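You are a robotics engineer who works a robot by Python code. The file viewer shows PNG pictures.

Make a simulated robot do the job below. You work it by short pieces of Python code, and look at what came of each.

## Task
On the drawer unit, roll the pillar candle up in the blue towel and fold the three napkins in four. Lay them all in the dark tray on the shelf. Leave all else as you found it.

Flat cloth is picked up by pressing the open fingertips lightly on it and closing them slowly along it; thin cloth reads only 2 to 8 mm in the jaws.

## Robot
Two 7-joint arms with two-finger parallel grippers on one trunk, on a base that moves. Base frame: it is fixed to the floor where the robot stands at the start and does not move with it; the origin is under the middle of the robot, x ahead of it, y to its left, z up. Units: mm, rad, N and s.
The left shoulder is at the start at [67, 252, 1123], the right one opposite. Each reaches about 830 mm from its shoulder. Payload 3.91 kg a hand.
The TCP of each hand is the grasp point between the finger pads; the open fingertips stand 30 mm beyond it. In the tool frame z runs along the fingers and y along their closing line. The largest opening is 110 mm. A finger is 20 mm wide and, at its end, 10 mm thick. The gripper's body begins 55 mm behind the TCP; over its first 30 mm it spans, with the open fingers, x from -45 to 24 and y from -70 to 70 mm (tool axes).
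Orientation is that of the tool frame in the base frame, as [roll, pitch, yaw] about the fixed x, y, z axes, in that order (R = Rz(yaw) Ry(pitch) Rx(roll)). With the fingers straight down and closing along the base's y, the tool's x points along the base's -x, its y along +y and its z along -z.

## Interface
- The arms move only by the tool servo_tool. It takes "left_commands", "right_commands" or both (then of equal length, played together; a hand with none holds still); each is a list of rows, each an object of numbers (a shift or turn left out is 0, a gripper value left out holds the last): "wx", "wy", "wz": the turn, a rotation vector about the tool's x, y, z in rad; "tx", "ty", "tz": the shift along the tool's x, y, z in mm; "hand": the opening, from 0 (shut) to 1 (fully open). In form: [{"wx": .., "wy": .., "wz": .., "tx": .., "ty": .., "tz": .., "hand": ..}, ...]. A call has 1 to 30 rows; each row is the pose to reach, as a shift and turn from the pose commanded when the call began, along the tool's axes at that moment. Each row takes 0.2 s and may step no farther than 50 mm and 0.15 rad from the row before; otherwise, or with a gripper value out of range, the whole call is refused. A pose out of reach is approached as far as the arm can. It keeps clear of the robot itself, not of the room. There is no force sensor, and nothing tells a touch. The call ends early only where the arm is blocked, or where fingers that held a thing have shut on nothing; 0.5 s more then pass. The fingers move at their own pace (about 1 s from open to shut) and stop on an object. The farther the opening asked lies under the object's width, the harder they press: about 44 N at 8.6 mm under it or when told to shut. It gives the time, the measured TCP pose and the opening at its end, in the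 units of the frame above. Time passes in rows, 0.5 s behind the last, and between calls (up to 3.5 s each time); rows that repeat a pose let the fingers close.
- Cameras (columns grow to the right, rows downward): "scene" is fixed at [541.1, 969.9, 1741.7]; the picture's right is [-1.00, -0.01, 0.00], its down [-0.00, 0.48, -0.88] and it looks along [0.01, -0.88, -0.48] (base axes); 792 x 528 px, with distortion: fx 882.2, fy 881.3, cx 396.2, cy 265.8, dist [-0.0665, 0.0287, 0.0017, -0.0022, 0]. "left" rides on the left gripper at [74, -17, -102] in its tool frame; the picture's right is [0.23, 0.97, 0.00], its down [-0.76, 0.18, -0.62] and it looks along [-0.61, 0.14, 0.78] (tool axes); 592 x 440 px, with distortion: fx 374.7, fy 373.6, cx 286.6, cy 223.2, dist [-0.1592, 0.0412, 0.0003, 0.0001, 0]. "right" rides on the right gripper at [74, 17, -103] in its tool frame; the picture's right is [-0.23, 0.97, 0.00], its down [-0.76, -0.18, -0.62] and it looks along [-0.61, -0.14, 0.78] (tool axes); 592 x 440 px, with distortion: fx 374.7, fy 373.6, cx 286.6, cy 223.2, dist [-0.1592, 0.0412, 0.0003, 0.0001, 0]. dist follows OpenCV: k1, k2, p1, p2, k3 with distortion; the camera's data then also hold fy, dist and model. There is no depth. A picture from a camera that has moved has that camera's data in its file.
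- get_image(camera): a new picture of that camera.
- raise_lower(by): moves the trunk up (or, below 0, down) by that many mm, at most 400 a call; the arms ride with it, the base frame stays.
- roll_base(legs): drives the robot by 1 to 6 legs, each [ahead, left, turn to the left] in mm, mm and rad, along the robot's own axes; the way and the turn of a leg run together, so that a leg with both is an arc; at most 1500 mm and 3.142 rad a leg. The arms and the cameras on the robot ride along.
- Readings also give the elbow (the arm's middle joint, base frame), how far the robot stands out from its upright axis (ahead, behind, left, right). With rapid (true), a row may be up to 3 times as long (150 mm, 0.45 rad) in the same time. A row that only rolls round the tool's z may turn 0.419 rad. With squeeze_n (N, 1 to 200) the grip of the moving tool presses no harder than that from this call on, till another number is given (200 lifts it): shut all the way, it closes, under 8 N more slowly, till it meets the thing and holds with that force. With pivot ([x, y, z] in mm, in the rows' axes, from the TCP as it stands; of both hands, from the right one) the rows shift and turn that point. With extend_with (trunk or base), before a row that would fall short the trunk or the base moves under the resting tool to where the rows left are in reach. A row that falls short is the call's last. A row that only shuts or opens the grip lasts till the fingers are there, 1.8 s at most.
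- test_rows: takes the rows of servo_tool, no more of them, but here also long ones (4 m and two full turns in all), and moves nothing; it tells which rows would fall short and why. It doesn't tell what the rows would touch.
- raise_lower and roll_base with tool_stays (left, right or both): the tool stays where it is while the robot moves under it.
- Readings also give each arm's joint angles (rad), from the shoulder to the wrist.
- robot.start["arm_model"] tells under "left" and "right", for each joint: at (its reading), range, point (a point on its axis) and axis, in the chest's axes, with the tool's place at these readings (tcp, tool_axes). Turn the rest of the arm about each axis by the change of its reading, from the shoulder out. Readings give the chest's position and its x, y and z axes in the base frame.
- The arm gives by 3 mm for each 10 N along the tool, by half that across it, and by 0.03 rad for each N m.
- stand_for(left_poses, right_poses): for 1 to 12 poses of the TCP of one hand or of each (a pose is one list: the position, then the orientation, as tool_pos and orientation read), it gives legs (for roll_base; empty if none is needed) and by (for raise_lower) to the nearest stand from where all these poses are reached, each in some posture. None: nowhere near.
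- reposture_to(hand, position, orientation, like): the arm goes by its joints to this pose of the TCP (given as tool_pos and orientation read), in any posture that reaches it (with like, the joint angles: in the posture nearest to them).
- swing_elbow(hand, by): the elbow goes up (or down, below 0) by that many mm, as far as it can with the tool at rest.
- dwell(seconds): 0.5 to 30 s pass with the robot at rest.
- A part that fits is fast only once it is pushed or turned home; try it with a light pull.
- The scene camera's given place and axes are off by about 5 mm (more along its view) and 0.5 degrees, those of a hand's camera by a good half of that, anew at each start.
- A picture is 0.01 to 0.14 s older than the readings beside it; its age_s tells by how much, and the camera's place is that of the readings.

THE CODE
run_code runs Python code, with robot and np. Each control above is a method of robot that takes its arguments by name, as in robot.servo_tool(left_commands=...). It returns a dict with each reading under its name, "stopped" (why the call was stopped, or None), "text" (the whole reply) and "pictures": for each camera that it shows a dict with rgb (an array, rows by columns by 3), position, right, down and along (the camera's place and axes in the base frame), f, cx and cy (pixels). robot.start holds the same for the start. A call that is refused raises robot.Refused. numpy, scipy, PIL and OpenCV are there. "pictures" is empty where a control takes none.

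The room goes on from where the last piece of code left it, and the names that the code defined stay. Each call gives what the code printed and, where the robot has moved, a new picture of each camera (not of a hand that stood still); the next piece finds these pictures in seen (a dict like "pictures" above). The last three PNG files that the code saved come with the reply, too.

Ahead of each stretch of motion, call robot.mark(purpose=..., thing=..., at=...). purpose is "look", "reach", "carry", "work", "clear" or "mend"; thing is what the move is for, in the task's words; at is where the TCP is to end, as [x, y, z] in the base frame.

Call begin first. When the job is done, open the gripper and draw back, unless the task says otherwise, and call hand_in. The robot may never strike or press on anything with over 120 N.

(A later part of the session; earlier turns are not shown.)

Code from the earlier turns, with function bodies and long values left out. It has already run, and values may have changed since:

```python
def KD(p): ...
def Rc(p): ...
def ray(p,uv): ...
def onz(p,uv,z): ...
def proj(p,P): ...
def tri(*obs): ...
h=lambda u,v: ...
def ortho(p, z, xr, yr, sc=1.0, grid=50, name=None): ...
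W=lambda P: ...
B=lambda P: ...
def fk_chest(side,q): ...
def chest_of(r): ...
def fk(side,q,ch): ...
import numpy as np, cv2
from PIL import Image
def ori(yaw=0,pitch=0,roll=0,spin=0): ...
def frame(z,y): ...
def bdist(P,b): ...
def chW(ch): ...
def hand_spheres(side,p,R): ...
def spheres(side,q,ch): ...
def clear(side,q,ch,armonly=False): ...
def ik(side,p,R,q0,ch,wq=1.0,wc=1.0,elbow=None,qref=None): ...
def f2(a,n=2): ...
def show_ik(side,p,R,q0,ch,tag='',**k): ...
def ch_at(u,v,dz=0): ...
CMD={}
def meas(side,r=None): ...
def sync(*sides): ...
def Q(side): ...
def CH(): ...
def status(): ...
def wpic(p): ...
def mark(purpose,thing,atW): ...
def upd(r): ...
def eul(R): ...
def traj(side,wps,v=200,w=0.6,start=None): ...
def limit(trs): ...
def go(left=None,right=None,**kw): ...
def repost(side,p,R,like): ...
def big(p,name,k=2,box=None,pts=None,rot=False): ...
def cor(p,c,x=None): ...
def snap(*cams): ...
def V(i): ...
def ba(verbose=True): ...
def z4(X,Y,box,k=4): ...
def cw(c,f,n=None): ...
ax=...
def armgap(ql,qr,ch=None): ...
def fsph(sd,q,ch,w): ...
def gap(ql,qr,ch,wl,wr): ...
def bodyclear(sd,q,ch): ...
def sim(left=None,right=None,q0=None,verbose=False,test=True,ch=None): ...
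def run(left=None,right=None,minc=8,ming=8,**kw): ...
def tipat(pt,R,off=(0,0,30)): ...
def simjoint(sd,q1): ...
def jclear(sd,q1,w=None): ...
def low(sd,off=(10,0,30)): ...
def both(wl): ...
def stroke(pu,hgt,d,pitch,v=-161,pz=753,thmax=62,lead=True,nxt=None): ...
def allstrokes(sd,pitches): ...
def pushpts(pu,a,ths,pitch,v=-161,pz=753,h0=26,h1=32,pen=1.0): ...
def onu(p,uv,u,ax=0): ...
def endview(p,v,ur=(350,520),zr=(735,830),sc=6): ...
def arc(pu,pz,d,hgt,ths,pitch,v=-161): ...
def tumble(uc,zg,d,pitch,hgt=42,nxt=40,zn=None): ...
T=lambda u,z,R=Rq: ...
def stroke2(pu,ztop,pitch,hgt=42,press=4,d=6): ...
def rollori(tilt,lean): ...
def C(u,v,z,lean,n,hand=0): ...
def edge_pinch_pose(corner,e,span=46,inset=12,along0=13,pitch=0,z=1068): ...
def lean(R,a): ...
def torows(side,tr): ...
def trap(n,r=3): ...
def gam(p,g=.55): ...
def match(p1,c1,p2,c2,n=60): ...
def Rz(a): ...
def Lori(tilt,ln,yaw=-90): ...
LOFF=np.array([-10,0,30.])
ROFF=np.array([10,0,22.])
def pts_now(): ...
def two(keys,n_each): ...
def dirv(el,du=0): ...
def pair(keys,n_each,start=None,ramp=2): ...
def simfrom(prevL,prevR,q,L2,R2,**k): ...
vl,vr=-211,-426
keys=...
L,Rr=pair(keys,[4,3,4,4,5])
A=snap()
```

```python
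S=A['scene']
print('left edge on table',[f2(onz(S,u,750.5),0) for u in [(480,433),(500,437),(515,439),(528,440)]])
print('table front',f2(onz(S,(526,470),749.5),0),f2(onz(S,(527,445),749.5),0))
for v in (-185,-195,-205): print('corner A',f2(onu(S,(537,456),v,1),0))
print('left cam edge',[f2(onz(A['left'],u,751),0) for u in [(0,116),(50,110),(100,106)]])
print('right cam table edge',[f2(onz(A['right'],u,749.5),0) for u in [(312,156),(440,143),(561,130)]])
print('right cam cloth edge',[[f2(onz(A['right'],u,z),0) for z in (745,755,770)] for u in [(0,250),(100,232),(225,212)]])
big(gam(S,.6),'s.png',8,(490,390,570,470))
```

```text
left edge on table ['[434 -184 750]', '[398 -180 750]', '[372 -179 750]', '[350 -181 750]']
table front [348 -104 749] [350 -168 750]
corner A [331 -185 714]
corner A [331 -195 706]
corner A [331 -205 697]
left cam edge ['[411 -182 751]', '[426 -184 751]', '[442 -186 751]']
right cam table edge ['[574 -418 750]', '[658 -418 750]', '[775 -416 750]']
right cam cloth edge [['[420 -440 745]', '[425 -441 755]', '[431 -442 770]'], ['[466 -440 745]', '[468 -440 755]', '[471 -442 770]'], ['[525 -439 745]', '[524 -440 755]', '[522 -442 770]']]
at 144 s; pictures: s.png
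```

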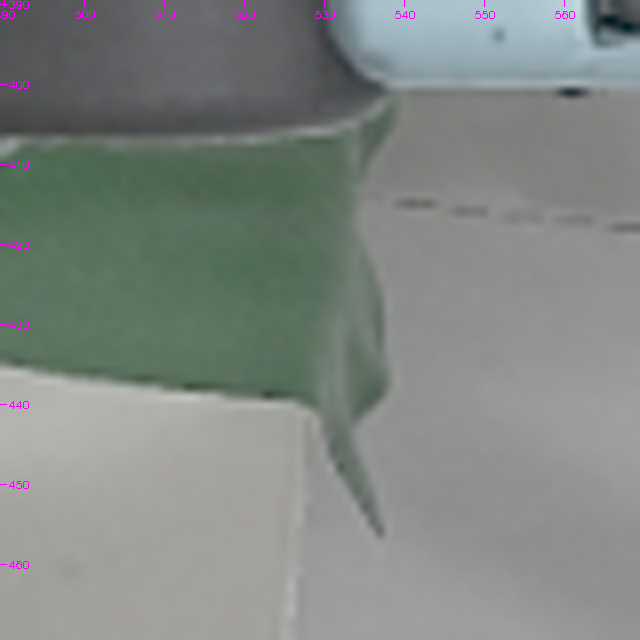

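```python
keys=[((520,vl,784),Lori(24,28),(560,vr,792),rollori(40,25))]
L,Rr=pair(keys,[3],ramp=1)
st=(np.array(keys[0][0],float),keys[0][1],np.array(keys[0][2],float),keys[0][3])
keys=[((500,vl,802),Lori(23,34),(522,vr,830),rollori(39,25)),
      ((462,vl,812),Lori(22,42),(460,vr,845),rollori(37,26)),
      ((424,vl,799),Lori(21,50),(398,vr,823),rollori(35,27)),
      ((393,vl,770),Lori(20,55),(352,vr,772),rollori(33,28))]
L2,R2=pair(keys,[3,3,3,4],start=st)
L+=L2; Rr+=R2
mark('work','green napkin',Rr[-1][0])
run(L,Rr)
A=snap()
big(gam(A['scene'],.7),'s.png',4,(420,300,640,480)); big(gam(A['left'],.7),'l.png',2); big(gam(A['right'],.7),'r.png',2)
```

```text
sim left 16 rows; end q [1.84 0.10 -2.27 2.15 -0.00 -1.56 0.75] el [384 96 1031] err 0.0 margin (0.3, 3, 15) {'shelf': (47, 2), 'unit': (46, 13)}
sim right 16 rows; end q [1.50 1.51 -1.78 2.30 -2.21 0.32 -0.72] el [103 -748 1091] err 0.2 margin (0.2, 4, 13) {'shelf': (63, 5)}
  arm gap (216, 15)
t 148.3 stopped None chest [46 -166 1131] pitch 28.1
  left [372.4 -190.8 783.4] z [0.77 -0.34 -0.54] y [0.57 -0.00 0.82] w 2.3 dcmd [-0.3 0.5 -0.8] 0.002 q [1.84 0.10 -2.27 2.16 -0.00 -1.56 0.75] el [385 96 1030] {'unit': 47}
  right [345.6 -445.9 783.5] z [0.39 0.55 -0.74] y [0.89 0.00 0.46] w 1.7 dcmd [-0.3 0.4 0.0] 0.007 q [1.47 1.51 -1.75 2.31 -2.19 0.33 -0.74] el [104 -749 1089] {}
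pics # 49
at 149 s; pictures: scene, right, left, s.png, l.png, r.png
```

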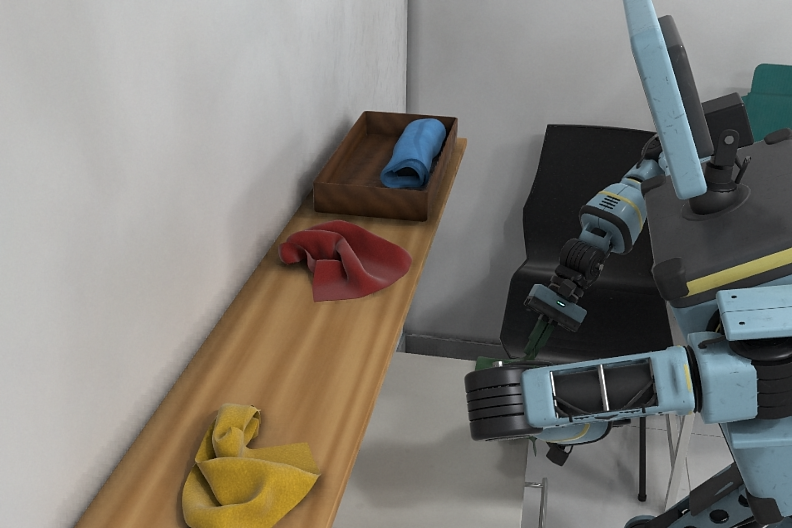

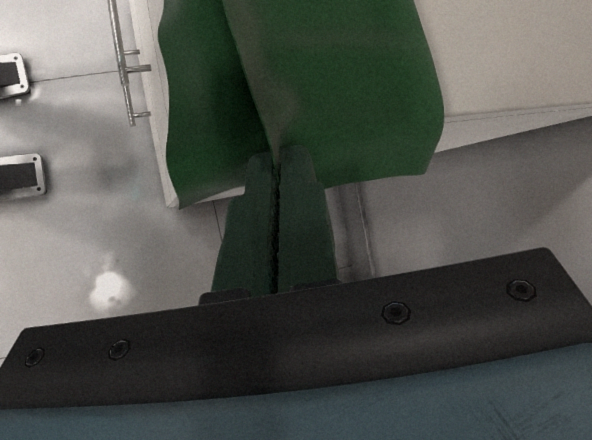

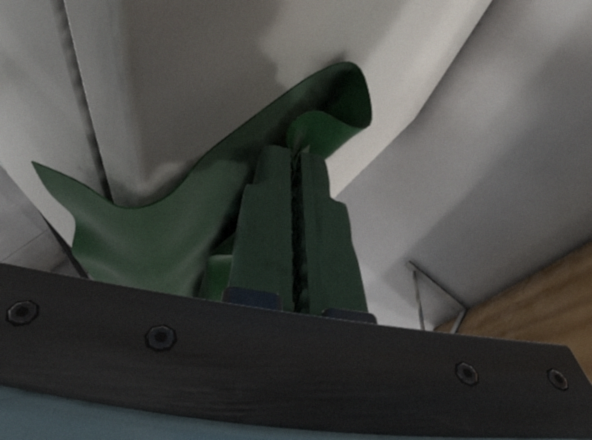

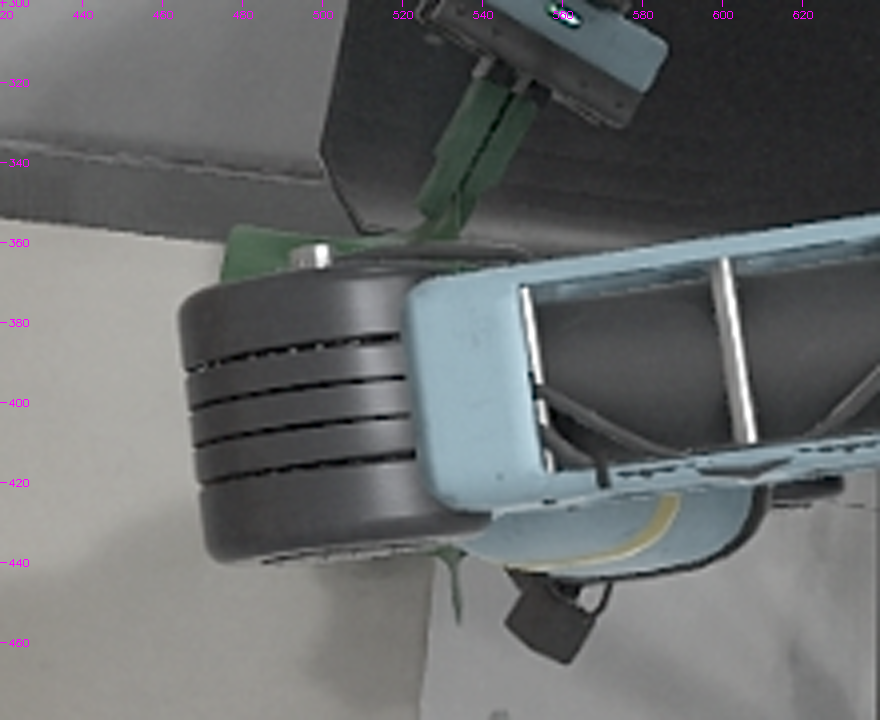

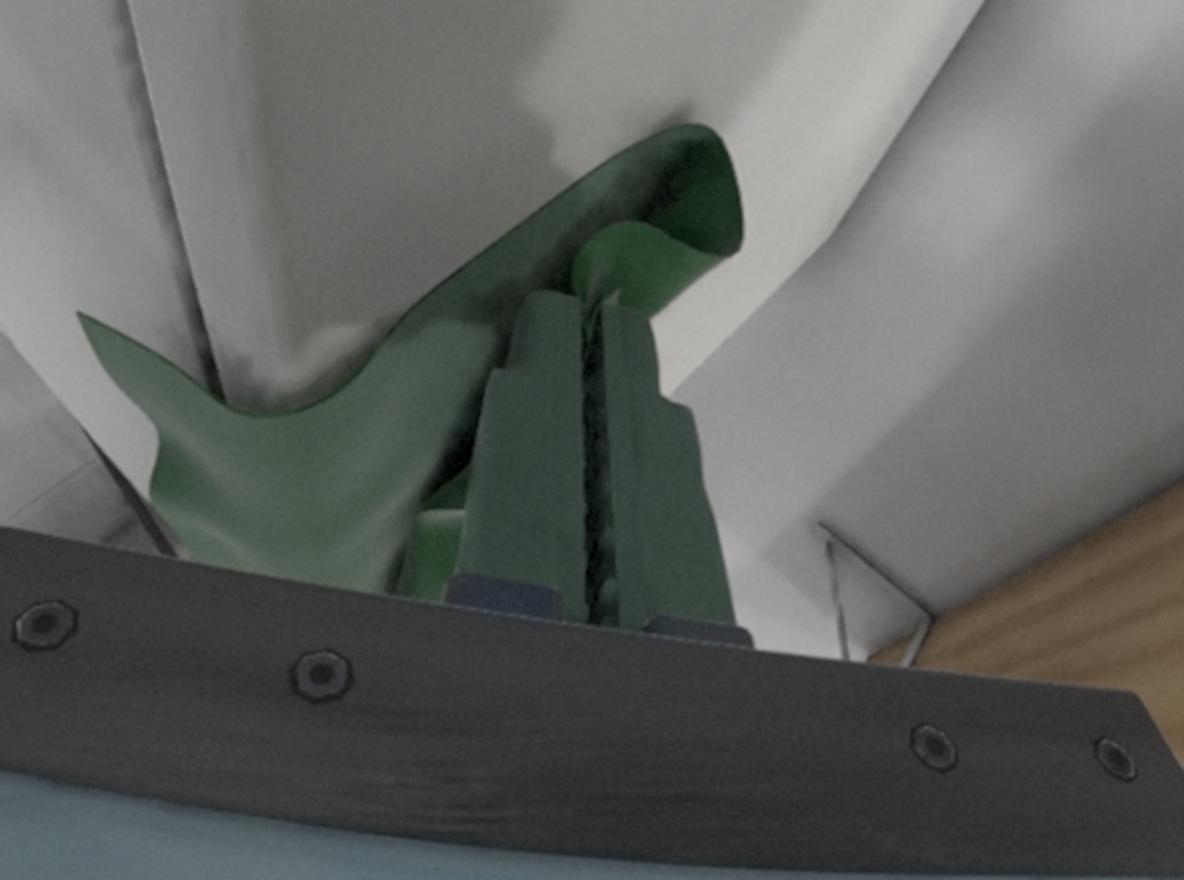

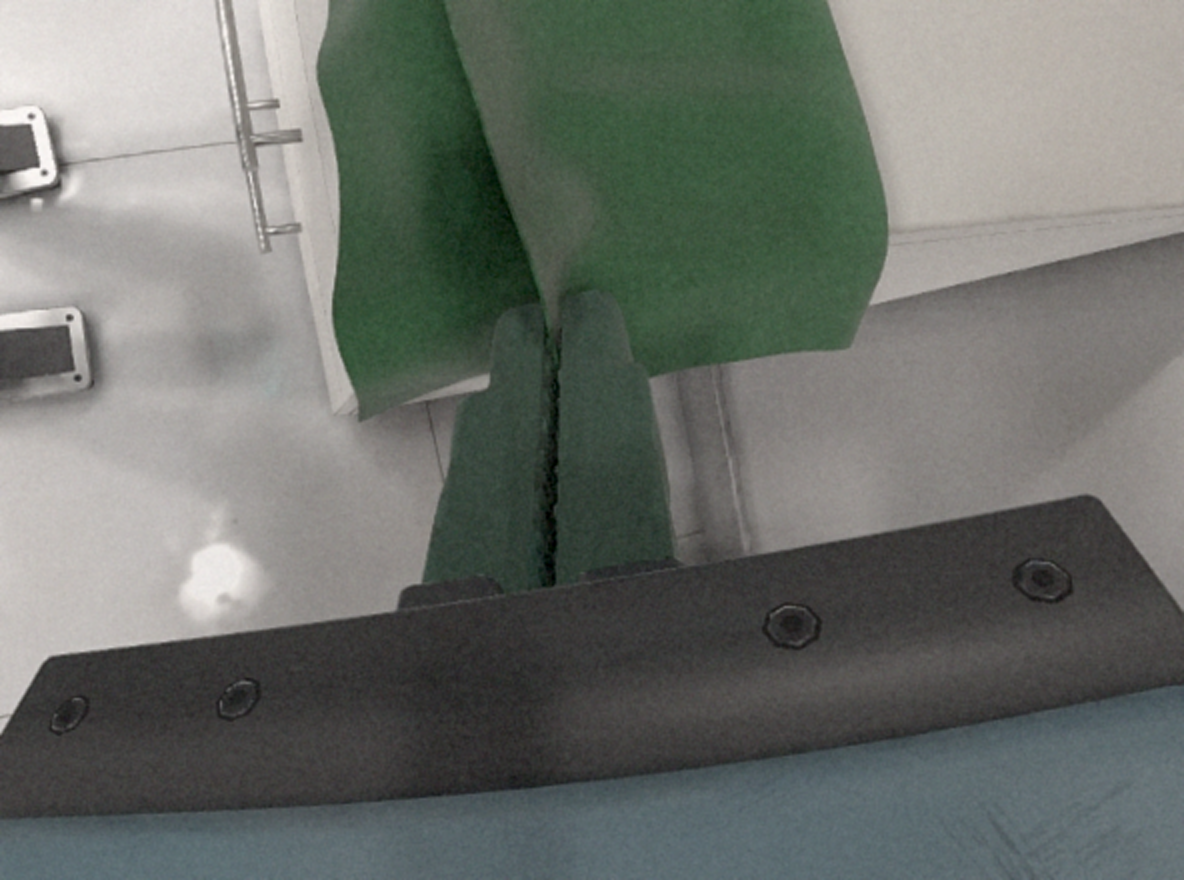

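```python
S=A['scene']
P,e=tri((A['left'],(39,156)),(S,(534,455.5)))[:2]; print('corner A',f2(P,0),e)
cur=[(78,312),(130,340),(180,370),(225,402),(265,415),(320,400),(360,372),(400,320),(460,268),(540,205),(610,155),(670,127),(705,125),(730,165),(743,230),(738,252),(715,255),(680,240),(640,221),(600,230),(575,258),(578,292)]
for v in (-180,):
    C=np.array([onu(A['left'],h(*c),v,1) for c in cur]); s=np.r_[0,np.cumsum(np.linalg.norm(np.diff(C,axis=0),axis=1))]
    for c,ss in zip(C,s): print(f2(c,0),round(ss))
print('on table',[f2(onz(A['left'],h(*c),750.5),0) for c in cur[7:12]])
print('right corner',[f2(onz(A['right'],h(359,420),z),0) for z in (725,735,745)])
print('right hem',[[f2(onz(A['right'],h(*c),z),0) for z in (730,745)] for c in [(335,300),(338,200),(318,68),(328,0)]])
print('right loop',[[f2(onz(A['right'],h(*c),z),0) for z in (745,758)] for c in [(850,348),(888,235),(865,120),(828,0)]])
print('table side',f2(onz(A['right'],h(900,232),749.5),0),f2(onz(A['right'],h(1180,205),749.5),0))
print('left hand tip',f2(CMD['left'][0]+CMD['left'][1]@[0,0,30],0),'right tip',f2(CMD['right'][0]+CMD['right'][1]@[0,0,30],0))
```

```text
corner A [336 -222 682] [0.6, 0.6]
[327 -180 721] 0
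[330 -180 730] 10
[332 -180 739] 19
[333 -180 748] 28
[336 -180 753] 33
[343 -180 756] 41
[350 -180 756] 48
[361 -180 753] 59
[375 -180 752] 74
[397 -180 750] 96
[419 -180 749] 118
[438 -180 750] 137
[446 -180 754] 146
[439 -180 765] 158
[424 -180 778] 178
[418 -180 780] 184
[414 -180 778] 189
[411 -180 771] 196
[409 -180 764] 204
[401 -180 761] 213
[392 -180 762] 222
[387 -180 767] 229
on table ['[363 -185 750]', '[377 -182 750]', '[396 -179 750]', '[415 -177 750]', '[437 -180 750]']
right corner ['[317 -438 725]', '[317 -438 735]', '[316 -439 745]']
right hem [['[317 -411 730]', '[316 -413 745]'], ['[322 -388 730]', '[321 -393 745]'], ['[323 -357 730]', '[321 -364 745]'], ['[328 -340 730]', '[326 -348 745]']]
right loop [['[443 -444 745]', '[432 -444 758]'], ['[464 -415 745]', '[451 -417 758]'], ['[464 -383 745]', '[451 -387 758]'], ['[460 -347 745]', '[447 -355 758]']]
table side [464 -416 750] [610 -415 750]
left hand tip [396 -202 768] right tip [358 -430 761]
at 149 s; pictures: none, as the robot has not moved
```

```python
keys=[((346,-204,770),Lori(20,55),(333,-426,770),rollori(33,28))]
L,Rr=pair(keys,[4],ramp=1)
run(L,Rr)
A=snap()
big(gam(A['left'],.7),'l.png',2); big(gam(A['right'],.7),'r.png',2)
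```

```text
sim left 4 rows; end q [1.76 0.07 -2.29 2.24 -0.05 -1.73 0.75] el [377 86 1005] err 0.0 margin (0.27, 3, 2) {'unit': (54, 0), 'body': (60, 3)}
sim right 4 rows; end q [1.43 1.54 -1.76 2.35 -2.33 0.30 -0.64] el [93 -750 1094] err 0.1 margin (0.17, 4, 3) {}
  arm gap (216, 0)
t 150.3 stopped None chest [46 -166 1132] pitch 28.1
  left [325.9 -183.3 783.7] z [0.77 -0.34 -0.54] y [0.57 0.00 0.82] w 2.3 dcmd [0.2 1.1 -0.5] 0.002 q [1.78 0.06 -2.31 2.24 -0.04 -1.72 0.77] el [378 83 1010] {}
  right [327.0 -445.6 781.2] z [0.39 0.54 -0.74] y [0.89 0.00 0.46] w 1.7 dcmd [0.1 0.8 -0.3] 0.006 q [1.44 1.54 -1.76 2.34 -2.31 0.31 -0.66] el [94 -750 1094] {}
pics # 50
at 151 s; pictures: scene, right, left, l.png, r.png
```

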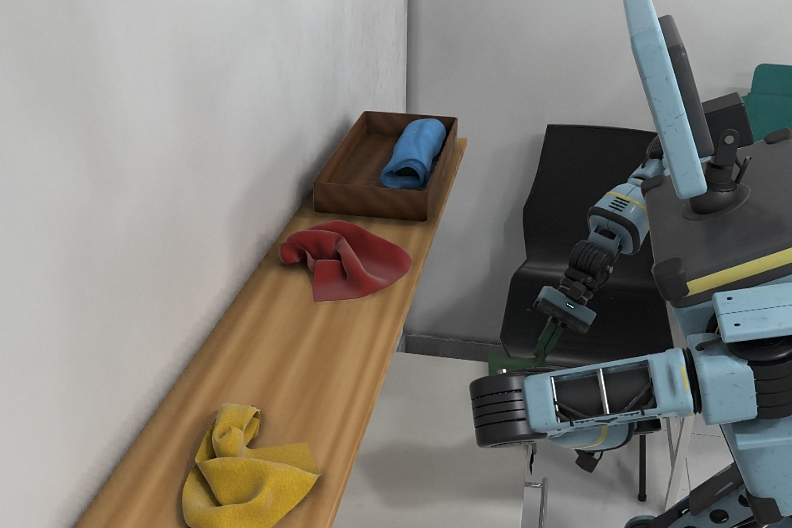

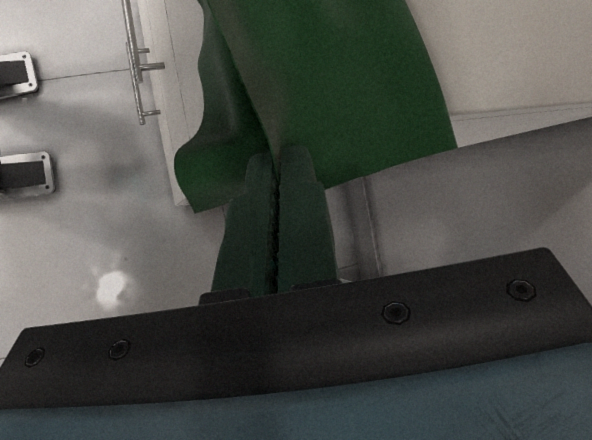

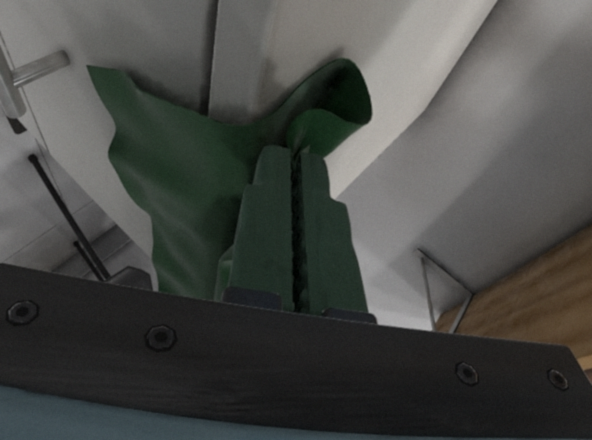

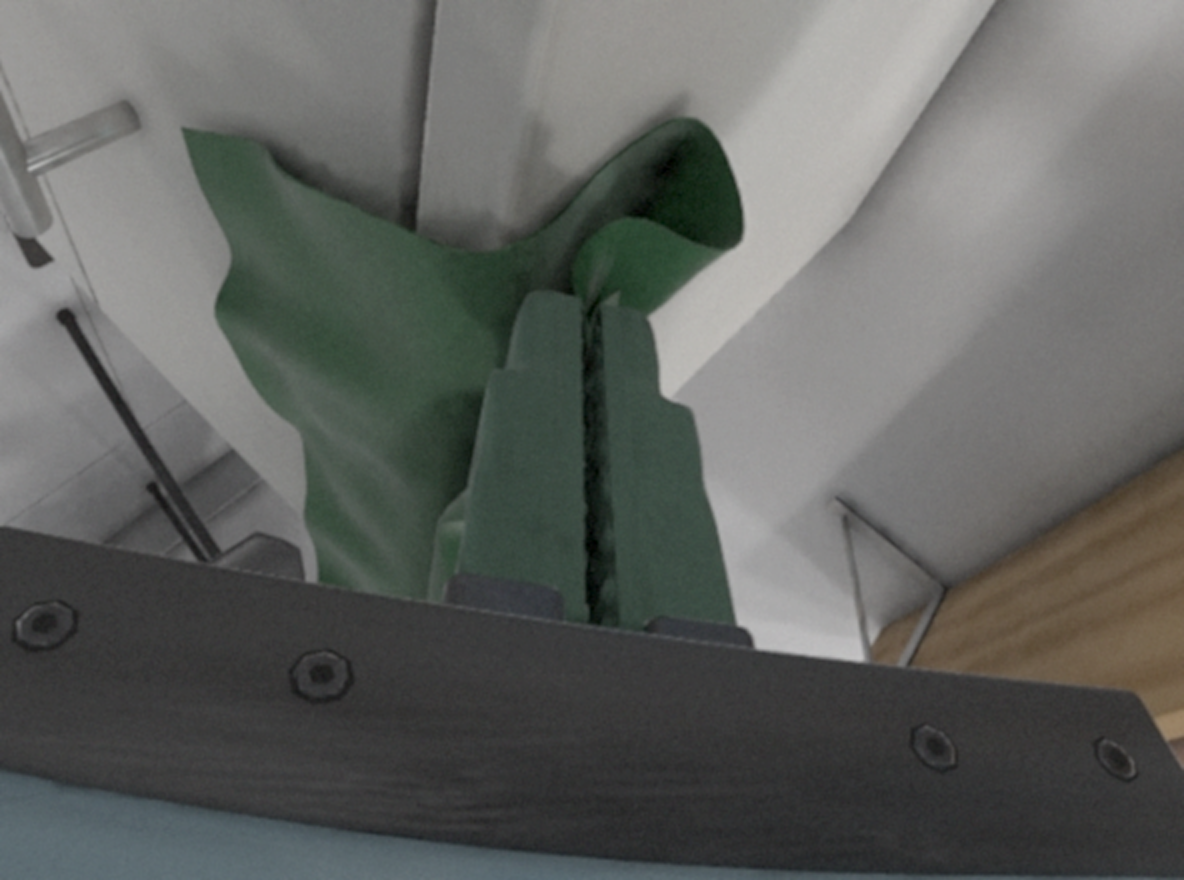

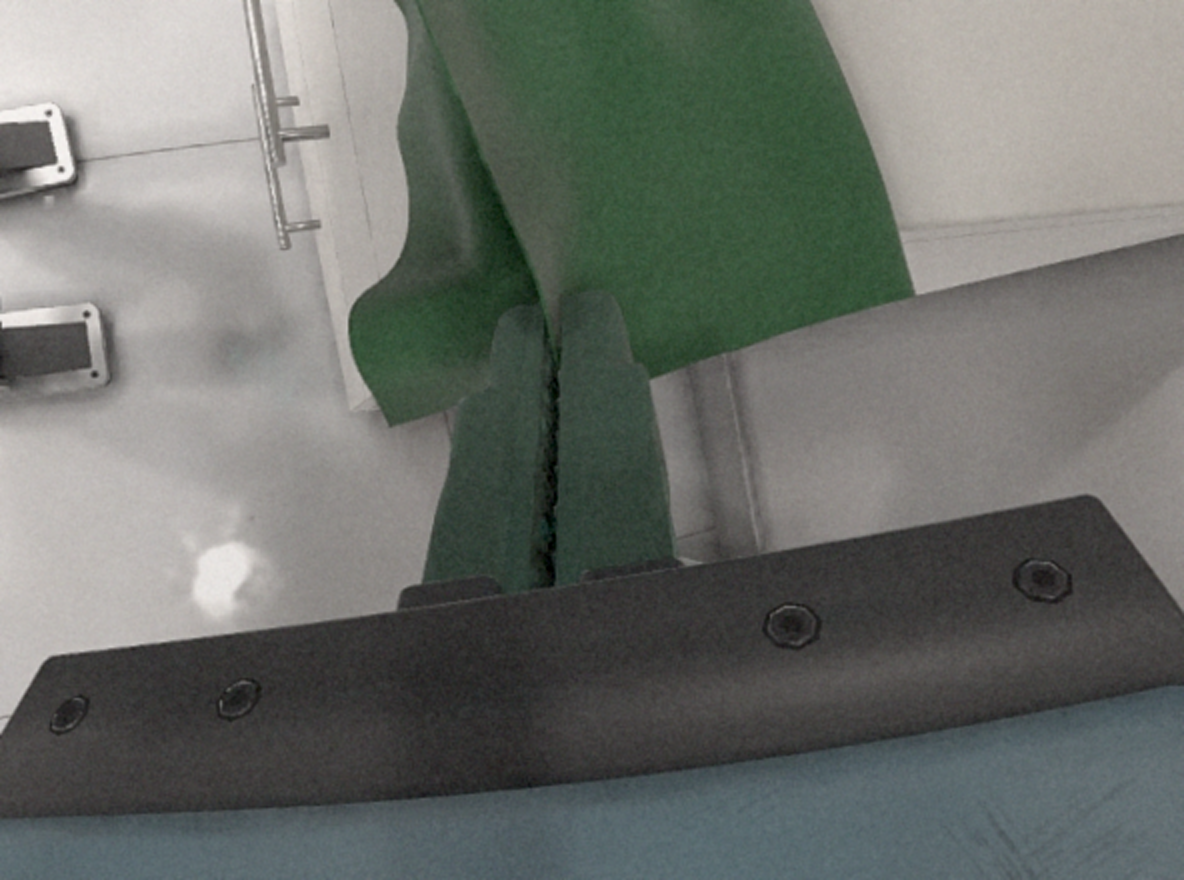

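```python
vl,vr=-206,-426
keys=[((415,vl,815),Lori(22,42),(410,vr,825),rollori(36,26)),
      ((495,vl,818),Lori(24,32),(505,vr,828),rollori(40,26)),
      ((556,vl,783),Lori(24,32),(578,vr,792),rollori(41,28))]
L,Rr=pair(keys,[4,4,5])
mark('mend','green napkin',Rr[-1][0])
run(L,Rr)
A=snap()
big(gam(A['scene'],.7),'s.png',4,(380,300,600,480)); big(gam(A['left'],.7),'l.png',2); big(gam(A['right'],.7),'r.png',2)
```

```text
sim left 13 rows; end q [2.06 0.27 -2.11 1.71 0.71 -0.66 0.30] el [391 151 1108] err 0.1 margin (0.23, 4, 2) {'shelf': (36, 12), 'unit': (59, 12), 'body': (62, 0)}
sim right 13 rows; end q [1.56 1.03 -1.44 1.51 -1.08 0.63 -1.72] el [239 -688 1030] err 0.2 margin (0.17, 4, 0) {'shelf': (65, 9)}
  arm gap (219, 0)
t 153.6 stopped None chest [45 -166 1134] pitch 27.9
  left [543.7 -184.6 801.9] z [0.48 -0.41 -0.77] y [0.85 -0.00 0.53] w 2.3 dcmd [0.0 0.1 -0.9] 0.002 q [2.06 0.27 -2.12 1.70 0.70 -0.65 0.31] el [391 149 1110] {'shelf': 36, 'unit': 58}
  right [573.6 -447.4 800.7] z [0.35 0.65 -0.67] y [0.88 0.00 0.47] w 1.7 dcmd [0.3 0.6 -0.2] 0.005 q [1.60 1.02 -1.51 1.51 -1.04 0.61 -1.74] el [243 -687 1038] {}
pics # 51
at 154 s; pictures: scene, right, left, s.png, l.png, r.png
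```

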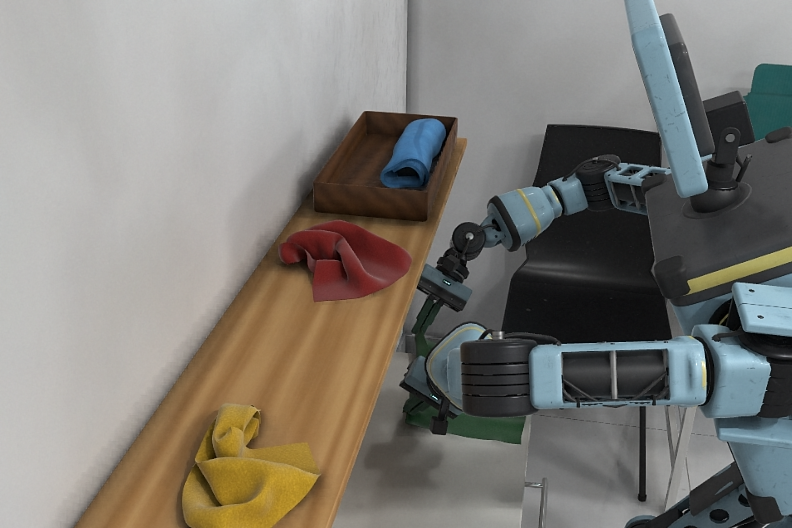

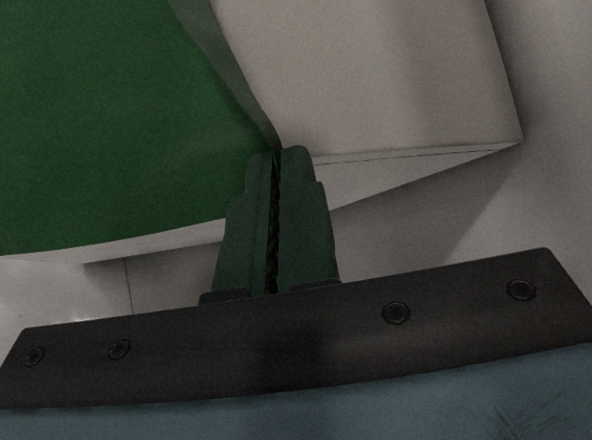

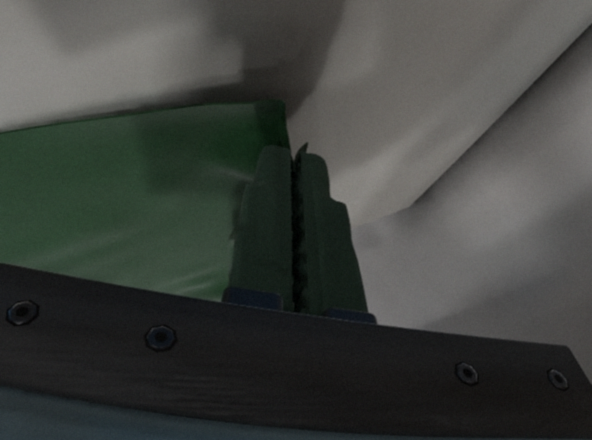

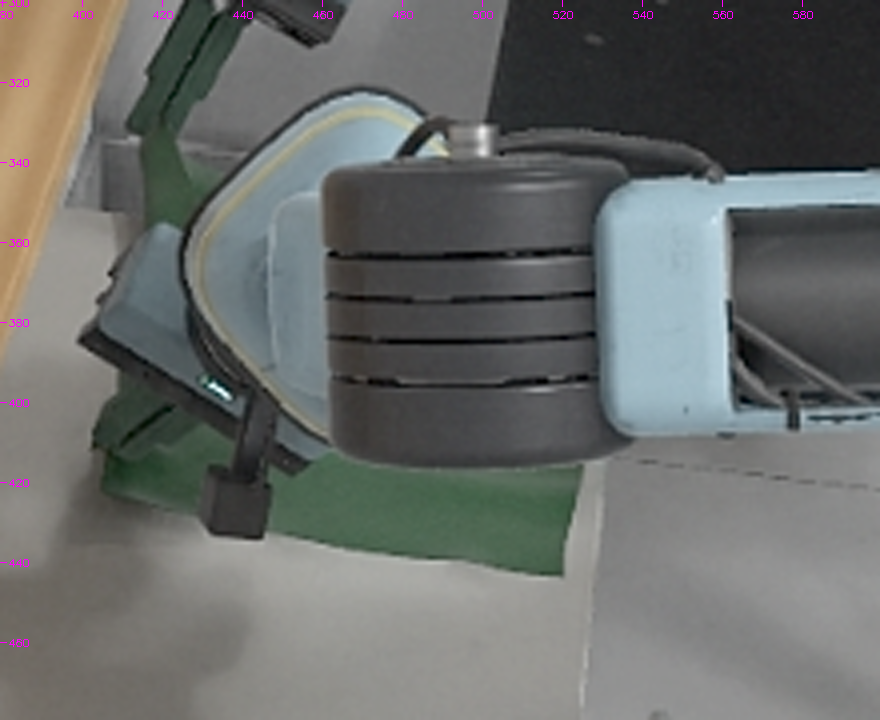

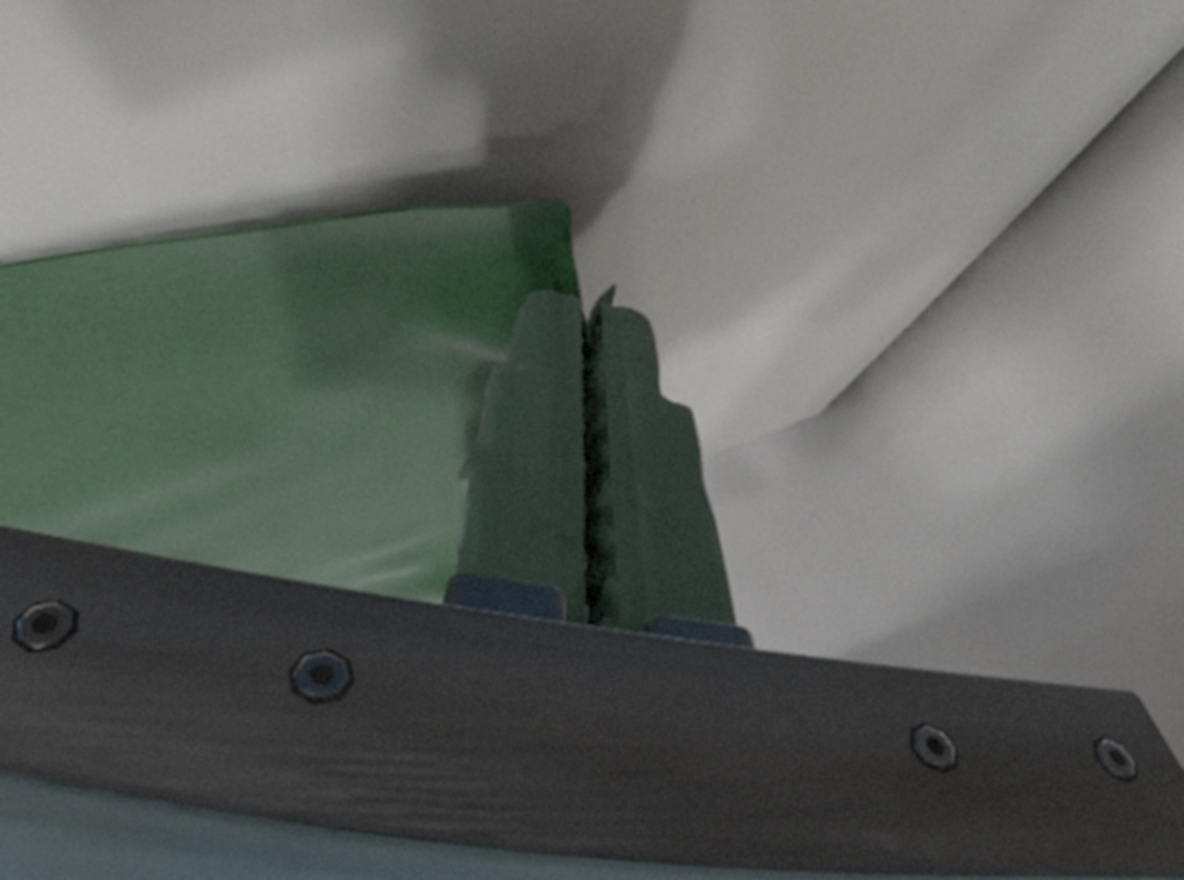

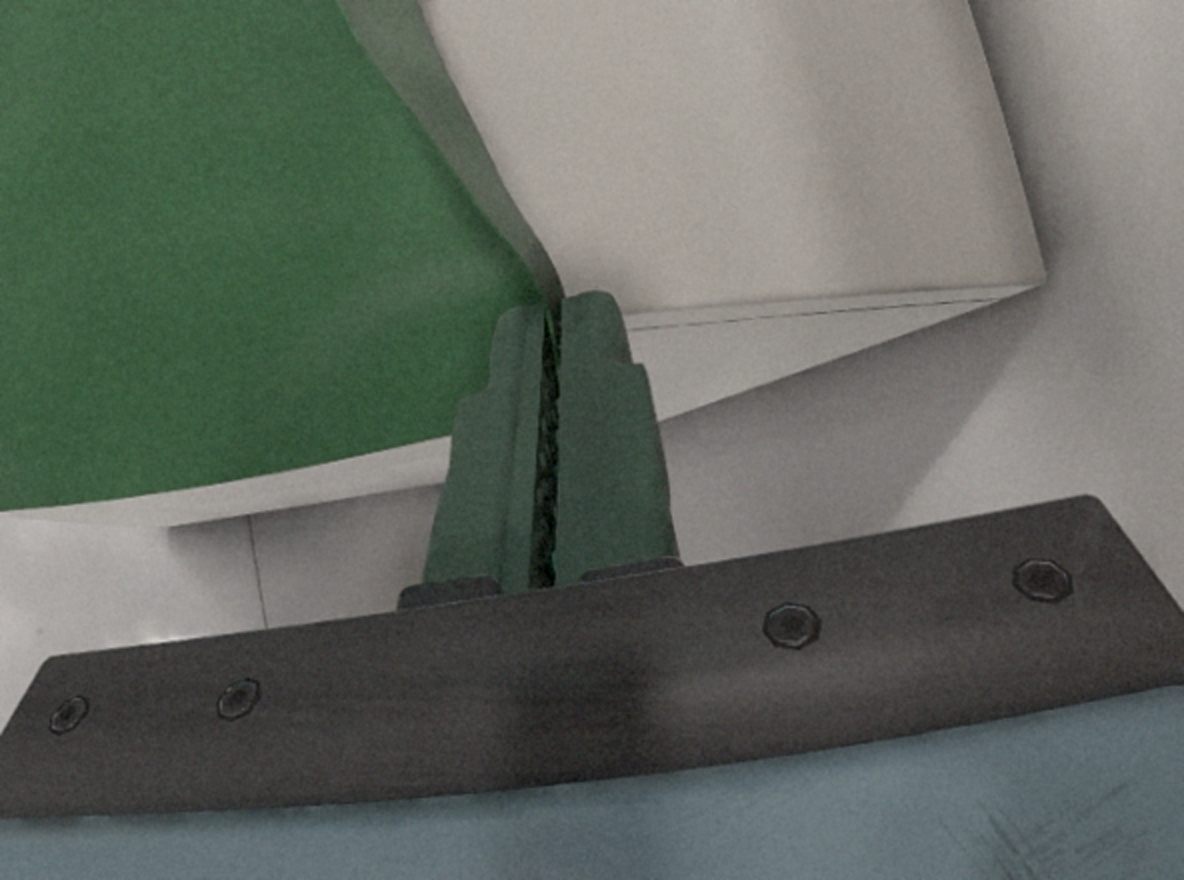

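```python
S=A['scene']
print('edge',[f2(onz(S,u,750.5),0) for u in [(520,443),(495,440),(470,437),(447,432),(425,427),(406,422)]], 'hem',f2(onz(S,(525,416),750.5),0))
print('left cam',[f2(onz(A['left'],h(*u),750.5),0) for u in [(0,265),(200,232),(400,208),(565,200)]])
for v in (-182,-188): print(v,[f2(onu(A['left'],h(*u),v,1),0) for u in [(0,265),(200,232),(400,208),(565,200),(572,250),(580,297)]],[f2(onu(S,u,v,1),0) for u in [(425,427),(406,422)]])
print('right edge',[f2(onz(A['right'],h(*u),750),0) for u in [(0,512),(200,482),(450,436)]])
print('tips',f2(CMD['left'][0]+CMD['left'][1]@[0,0,30],0),f2(CMD['right'][0]+CMD['right'][1]@[0,0,30],0))
from scipy.optimize import minimize
def rod(path,L,Lg=16,ds=4,th0=None,mu=None):
    """quasi-static strip, hem pinned at x=0; path: (x,h,angle of the last bit). gives hem force in mm of cloth weight"""
    n=int(round(L/ds)); ds=L/n; th=np.zeros(n) if th0 is None else th0.copy(); out=[]; Bs=Lg**3
    for (x,hh,ang) in path:
        def E(t):
            c,s=np.cos(t),np.sin(t); X=np.cumsum(c)*ds; Z=np.cumsum(s)*ds
            d=np.diff(np.r_[t,ang]); pen=np.minimum(Z,0); k=400; kc=300
            e=.5*Bs/ds*(d**2).sum()+ds*Z.sum()+.5*k*(pen**2).sum()+.5*kc*((X[-1]-x)**2+(Z[-1]-hh)**2)
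            gz=ds+k*pen; gz=np.cumsum(gz[::-1])[::-1]+kc*(Z[-1]-hh)
            g=Bs/ds*(np.r_[0,d[:-1]]-d)+gz*c*ds-kc*(X[-1]-x)*s*ds
            return e,g
        th=minimize(E,th,jac=True,method='L-BFGS-B',options=dict(maxiter=20000,maxfun=40000,ftol=1e-14,gtol=1e-6)).x
        X=np.cumsum(np.cos(th))*ds; Z=np.cumsum(np.sin(th))*ds; out.append((300*(x-X[-1]),X,Z,th.copy()))
    return out
import matplotlib; matplotlib.use('Agg'); import matplotlib.pyplot as plt
def dens(P,st=6):
    P=np.array(P,float); o=[P[0]]
    for a,b in zip(P[:-1],P[1:]):
        k=max(1,int(np.ceil(np.linalg.norm((b-a)[:2])/st))); o+=[a+(b-a)*j/k for j in range(1,k+1)]
    return o
fig,ax=plt.subplots(2,1,figsize=(10,9))
for a,keys in zip(ax,[[(224,35,118),(185,85,118),(135,122,118),(100,103,118),(60,58,118),(24,12,118)],[(224,35,118),(165,72,118),(104,88,118),(50,62,118),(10,14,118)]]):
    P=dens([(245,1,0)]+[(x,z,np.radians(t)) for x,z,t in keys]); o=rod(P,246)
    for p,(F,X,Z,_) in list(zip(P,o))[6::3]+[(P[-1],o[-1])]: a.plot(X,Z); a.text(X[-1],Z[-1],'%.0f'%F)
    a.set_aspect('equal'); a.grid()
plt.savefig('m.png',dpi=90)
```

```text
edge ['[363 -170 750]', '[406 -170 750]', '[450 -170 750]', '[491 -176 750]', '[532 -183 750]', '[567 -190 750]'] hem [359 -247 750]
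left cam ['[469 -172 750]', '[498 -176 750]', '[531 -181 750]', '[566 -189 750]']
-182 ['[465 -182 741]', '[497 -182 745]', '[531 -182 750]', '[562 -182 756]', '[557 -182 768]', '[554 -182 778]'] ['[532 -182 751]', '[566 -182 757]']
-188 ['[463 -188 735]', '[497 -188 739]', '[533 -188 744]', '[565 -188 751]', '[561 -188 763]', '[557 -188 774]'] ['[532 -188 746]', '[567 -188 752]']
right edge ['[468 -444 750]', '[509 -444 750]', '[564 -442 750]']
tips [558 -197 780] [584 -428 781]
Traceback (most recent call last):
  File "code101", line 22, in <module>
    import matplotlib; matplotlib.use('Agg'); import matplotlib.pyplot as plt
    ^^^^^^^^^^^^^^^^^
ModuleNotFoundError: No module named 'matplotlib'
at 154 s; pictures: none, as the robot has not moved
```

```python
def dens(P,st=6):
    P=np.array(P,float); o=[P[0]]
    for a,b in zip(P[:-1],P[1:]):
        k=max(1,int(np.ceil(np.linalg.norm((b-a)[:2])/st))); o+=[a+(b-a)*j/k for j in range(1,k+1)]
    return o
def drawrod(keys,L,Lg=16,every=3,k=3):
    P=dens([(L-1,1,0)]+[(x,z,np.radians(t)) for x,z,t in keys]); o=rod(P,L,Lg); im=np.full((150*k,290*k,3),255,np.uint8)
    for x in range(0,260,20): cv2.line(im,((x+20)*k,0),((x+20)*k,150*k),(225,225,225),1); cv2.putText(im,str(x),((x+20)*k,149*k),0,.35,(0,0,0),1)
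    for i,(F,X,Z,_) in enumerate(o):
        if (i>=6 and i%every==0) or i==len(o)-1:
            pts=np.c_[(X+20)*k,(140-Z)*k].astype(np.int32); cv2.polylines(im,[pts],False,(int(255*i/len(o)),60,int(255-255*i/len(o))),1,cv2.LINE_AA); cv2.putText(im,'%.0f'%F,tuple(int(v) for v in pts[-1]),0,.45,(0,0,0),1)
    return im
Image.fromarray(np.vstack([drawrod([(224,35,118),(185,85,118),(135,122,118),(100,103,118),(60,58,118),(24,12,118)],246),drawrod([(224,35,118),(165,72,118),(104,88,118),(50,62,118),(10,14,118)],246)])).save('m.png')
```

```text
at 154 s; pictures: m.png
```

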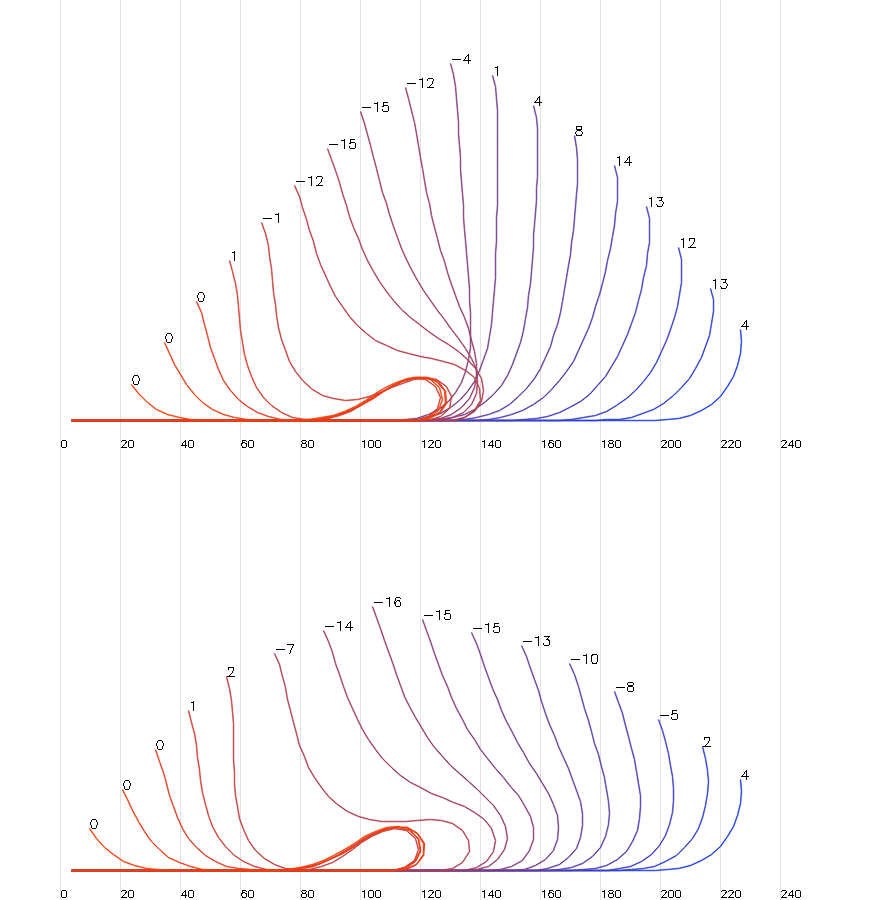

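```python
def tipkey(tl,RL,tr,RR):   # tip centres -> pad points
    return (np.array(tl,float)+RL@(LOFF-[0,0,30]),RL,np.array(tr,float)+RR@(ROFF-[0,0,30]),RR)
uL,uR,Z=363,354,750
keys=[tipkey((uL+172,-195,Z+72),Lori(23,32),(uR+186,-429,Z+84),rollori(39,28)),
      tipkey((uL+137,-193,Z+104),Lori(22,32),(uR+137,-431,Z+123),rollori(36,26)),
      tipkey((uL+105,-191,Z+84),Lori(20,36),(uR+101,-432,Z+104),rollori(34,25)),
      tipkey((uL+72,-190,Z+48),Lori(18,42),(uR+58,-432,Z+55),rollori(32,25))]
for k in keys: print(round(np.linalg.norm(k[0]-k[2])))
L,Rr=pair(keys,[3,3,3,4])
mark('work','green napkin',Rr[-1][0])
run(L,Rr)
A=snap()
big(gam(A['left'],.7),'l.png',2); big(gam(A['right'],.7),'r.png',2)
```

```text
223
227
230
230
sim left 13 rows; end q [2.03 0.21 -2.15 2.16 0.36 -1.26 0.68] el [393 131 1100] err 0.0 margin (0.35, 4, 11) {'shelf': (35, 0), 'unit': (65, 0)}
sim right 13 rows; end q [1.67 1.45 -1.70 2.23 -1.79 0.52 -0.94] el [128 -745 1094] err 0.1 margin (0.28, 4, 12) {'shelf': (55, 2)}
  arm gap (221, 0)
t 156.6 stopped None chest [46 -167 1132] pitch 28.0
  left [415.7 -179.9 818.5] z [0.63 -0.31 -0.71] y [0.74 -0.00 0.67] w 2.3 dcmd [-0.2 0.8 -0.7] 0.005 q [2.05 0.21 -2.15 2.17 0.36 -1.26 0.69] el [393 132 1101] {}
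  right [400.9 -447.0 827.7] z [0.36 0.53 -0.77] y [0.91 -0.00 0.42] w 1.7 dcmd [-0.4 0.9 -0.4] 0.003 q [1.71 1.45 -1.74 2.24 -1.79 0.52 -0.94] el [129 -745 1094] {}
pics # 52
at 157 s; pictures: scene, right, left, l.png, r.png
```

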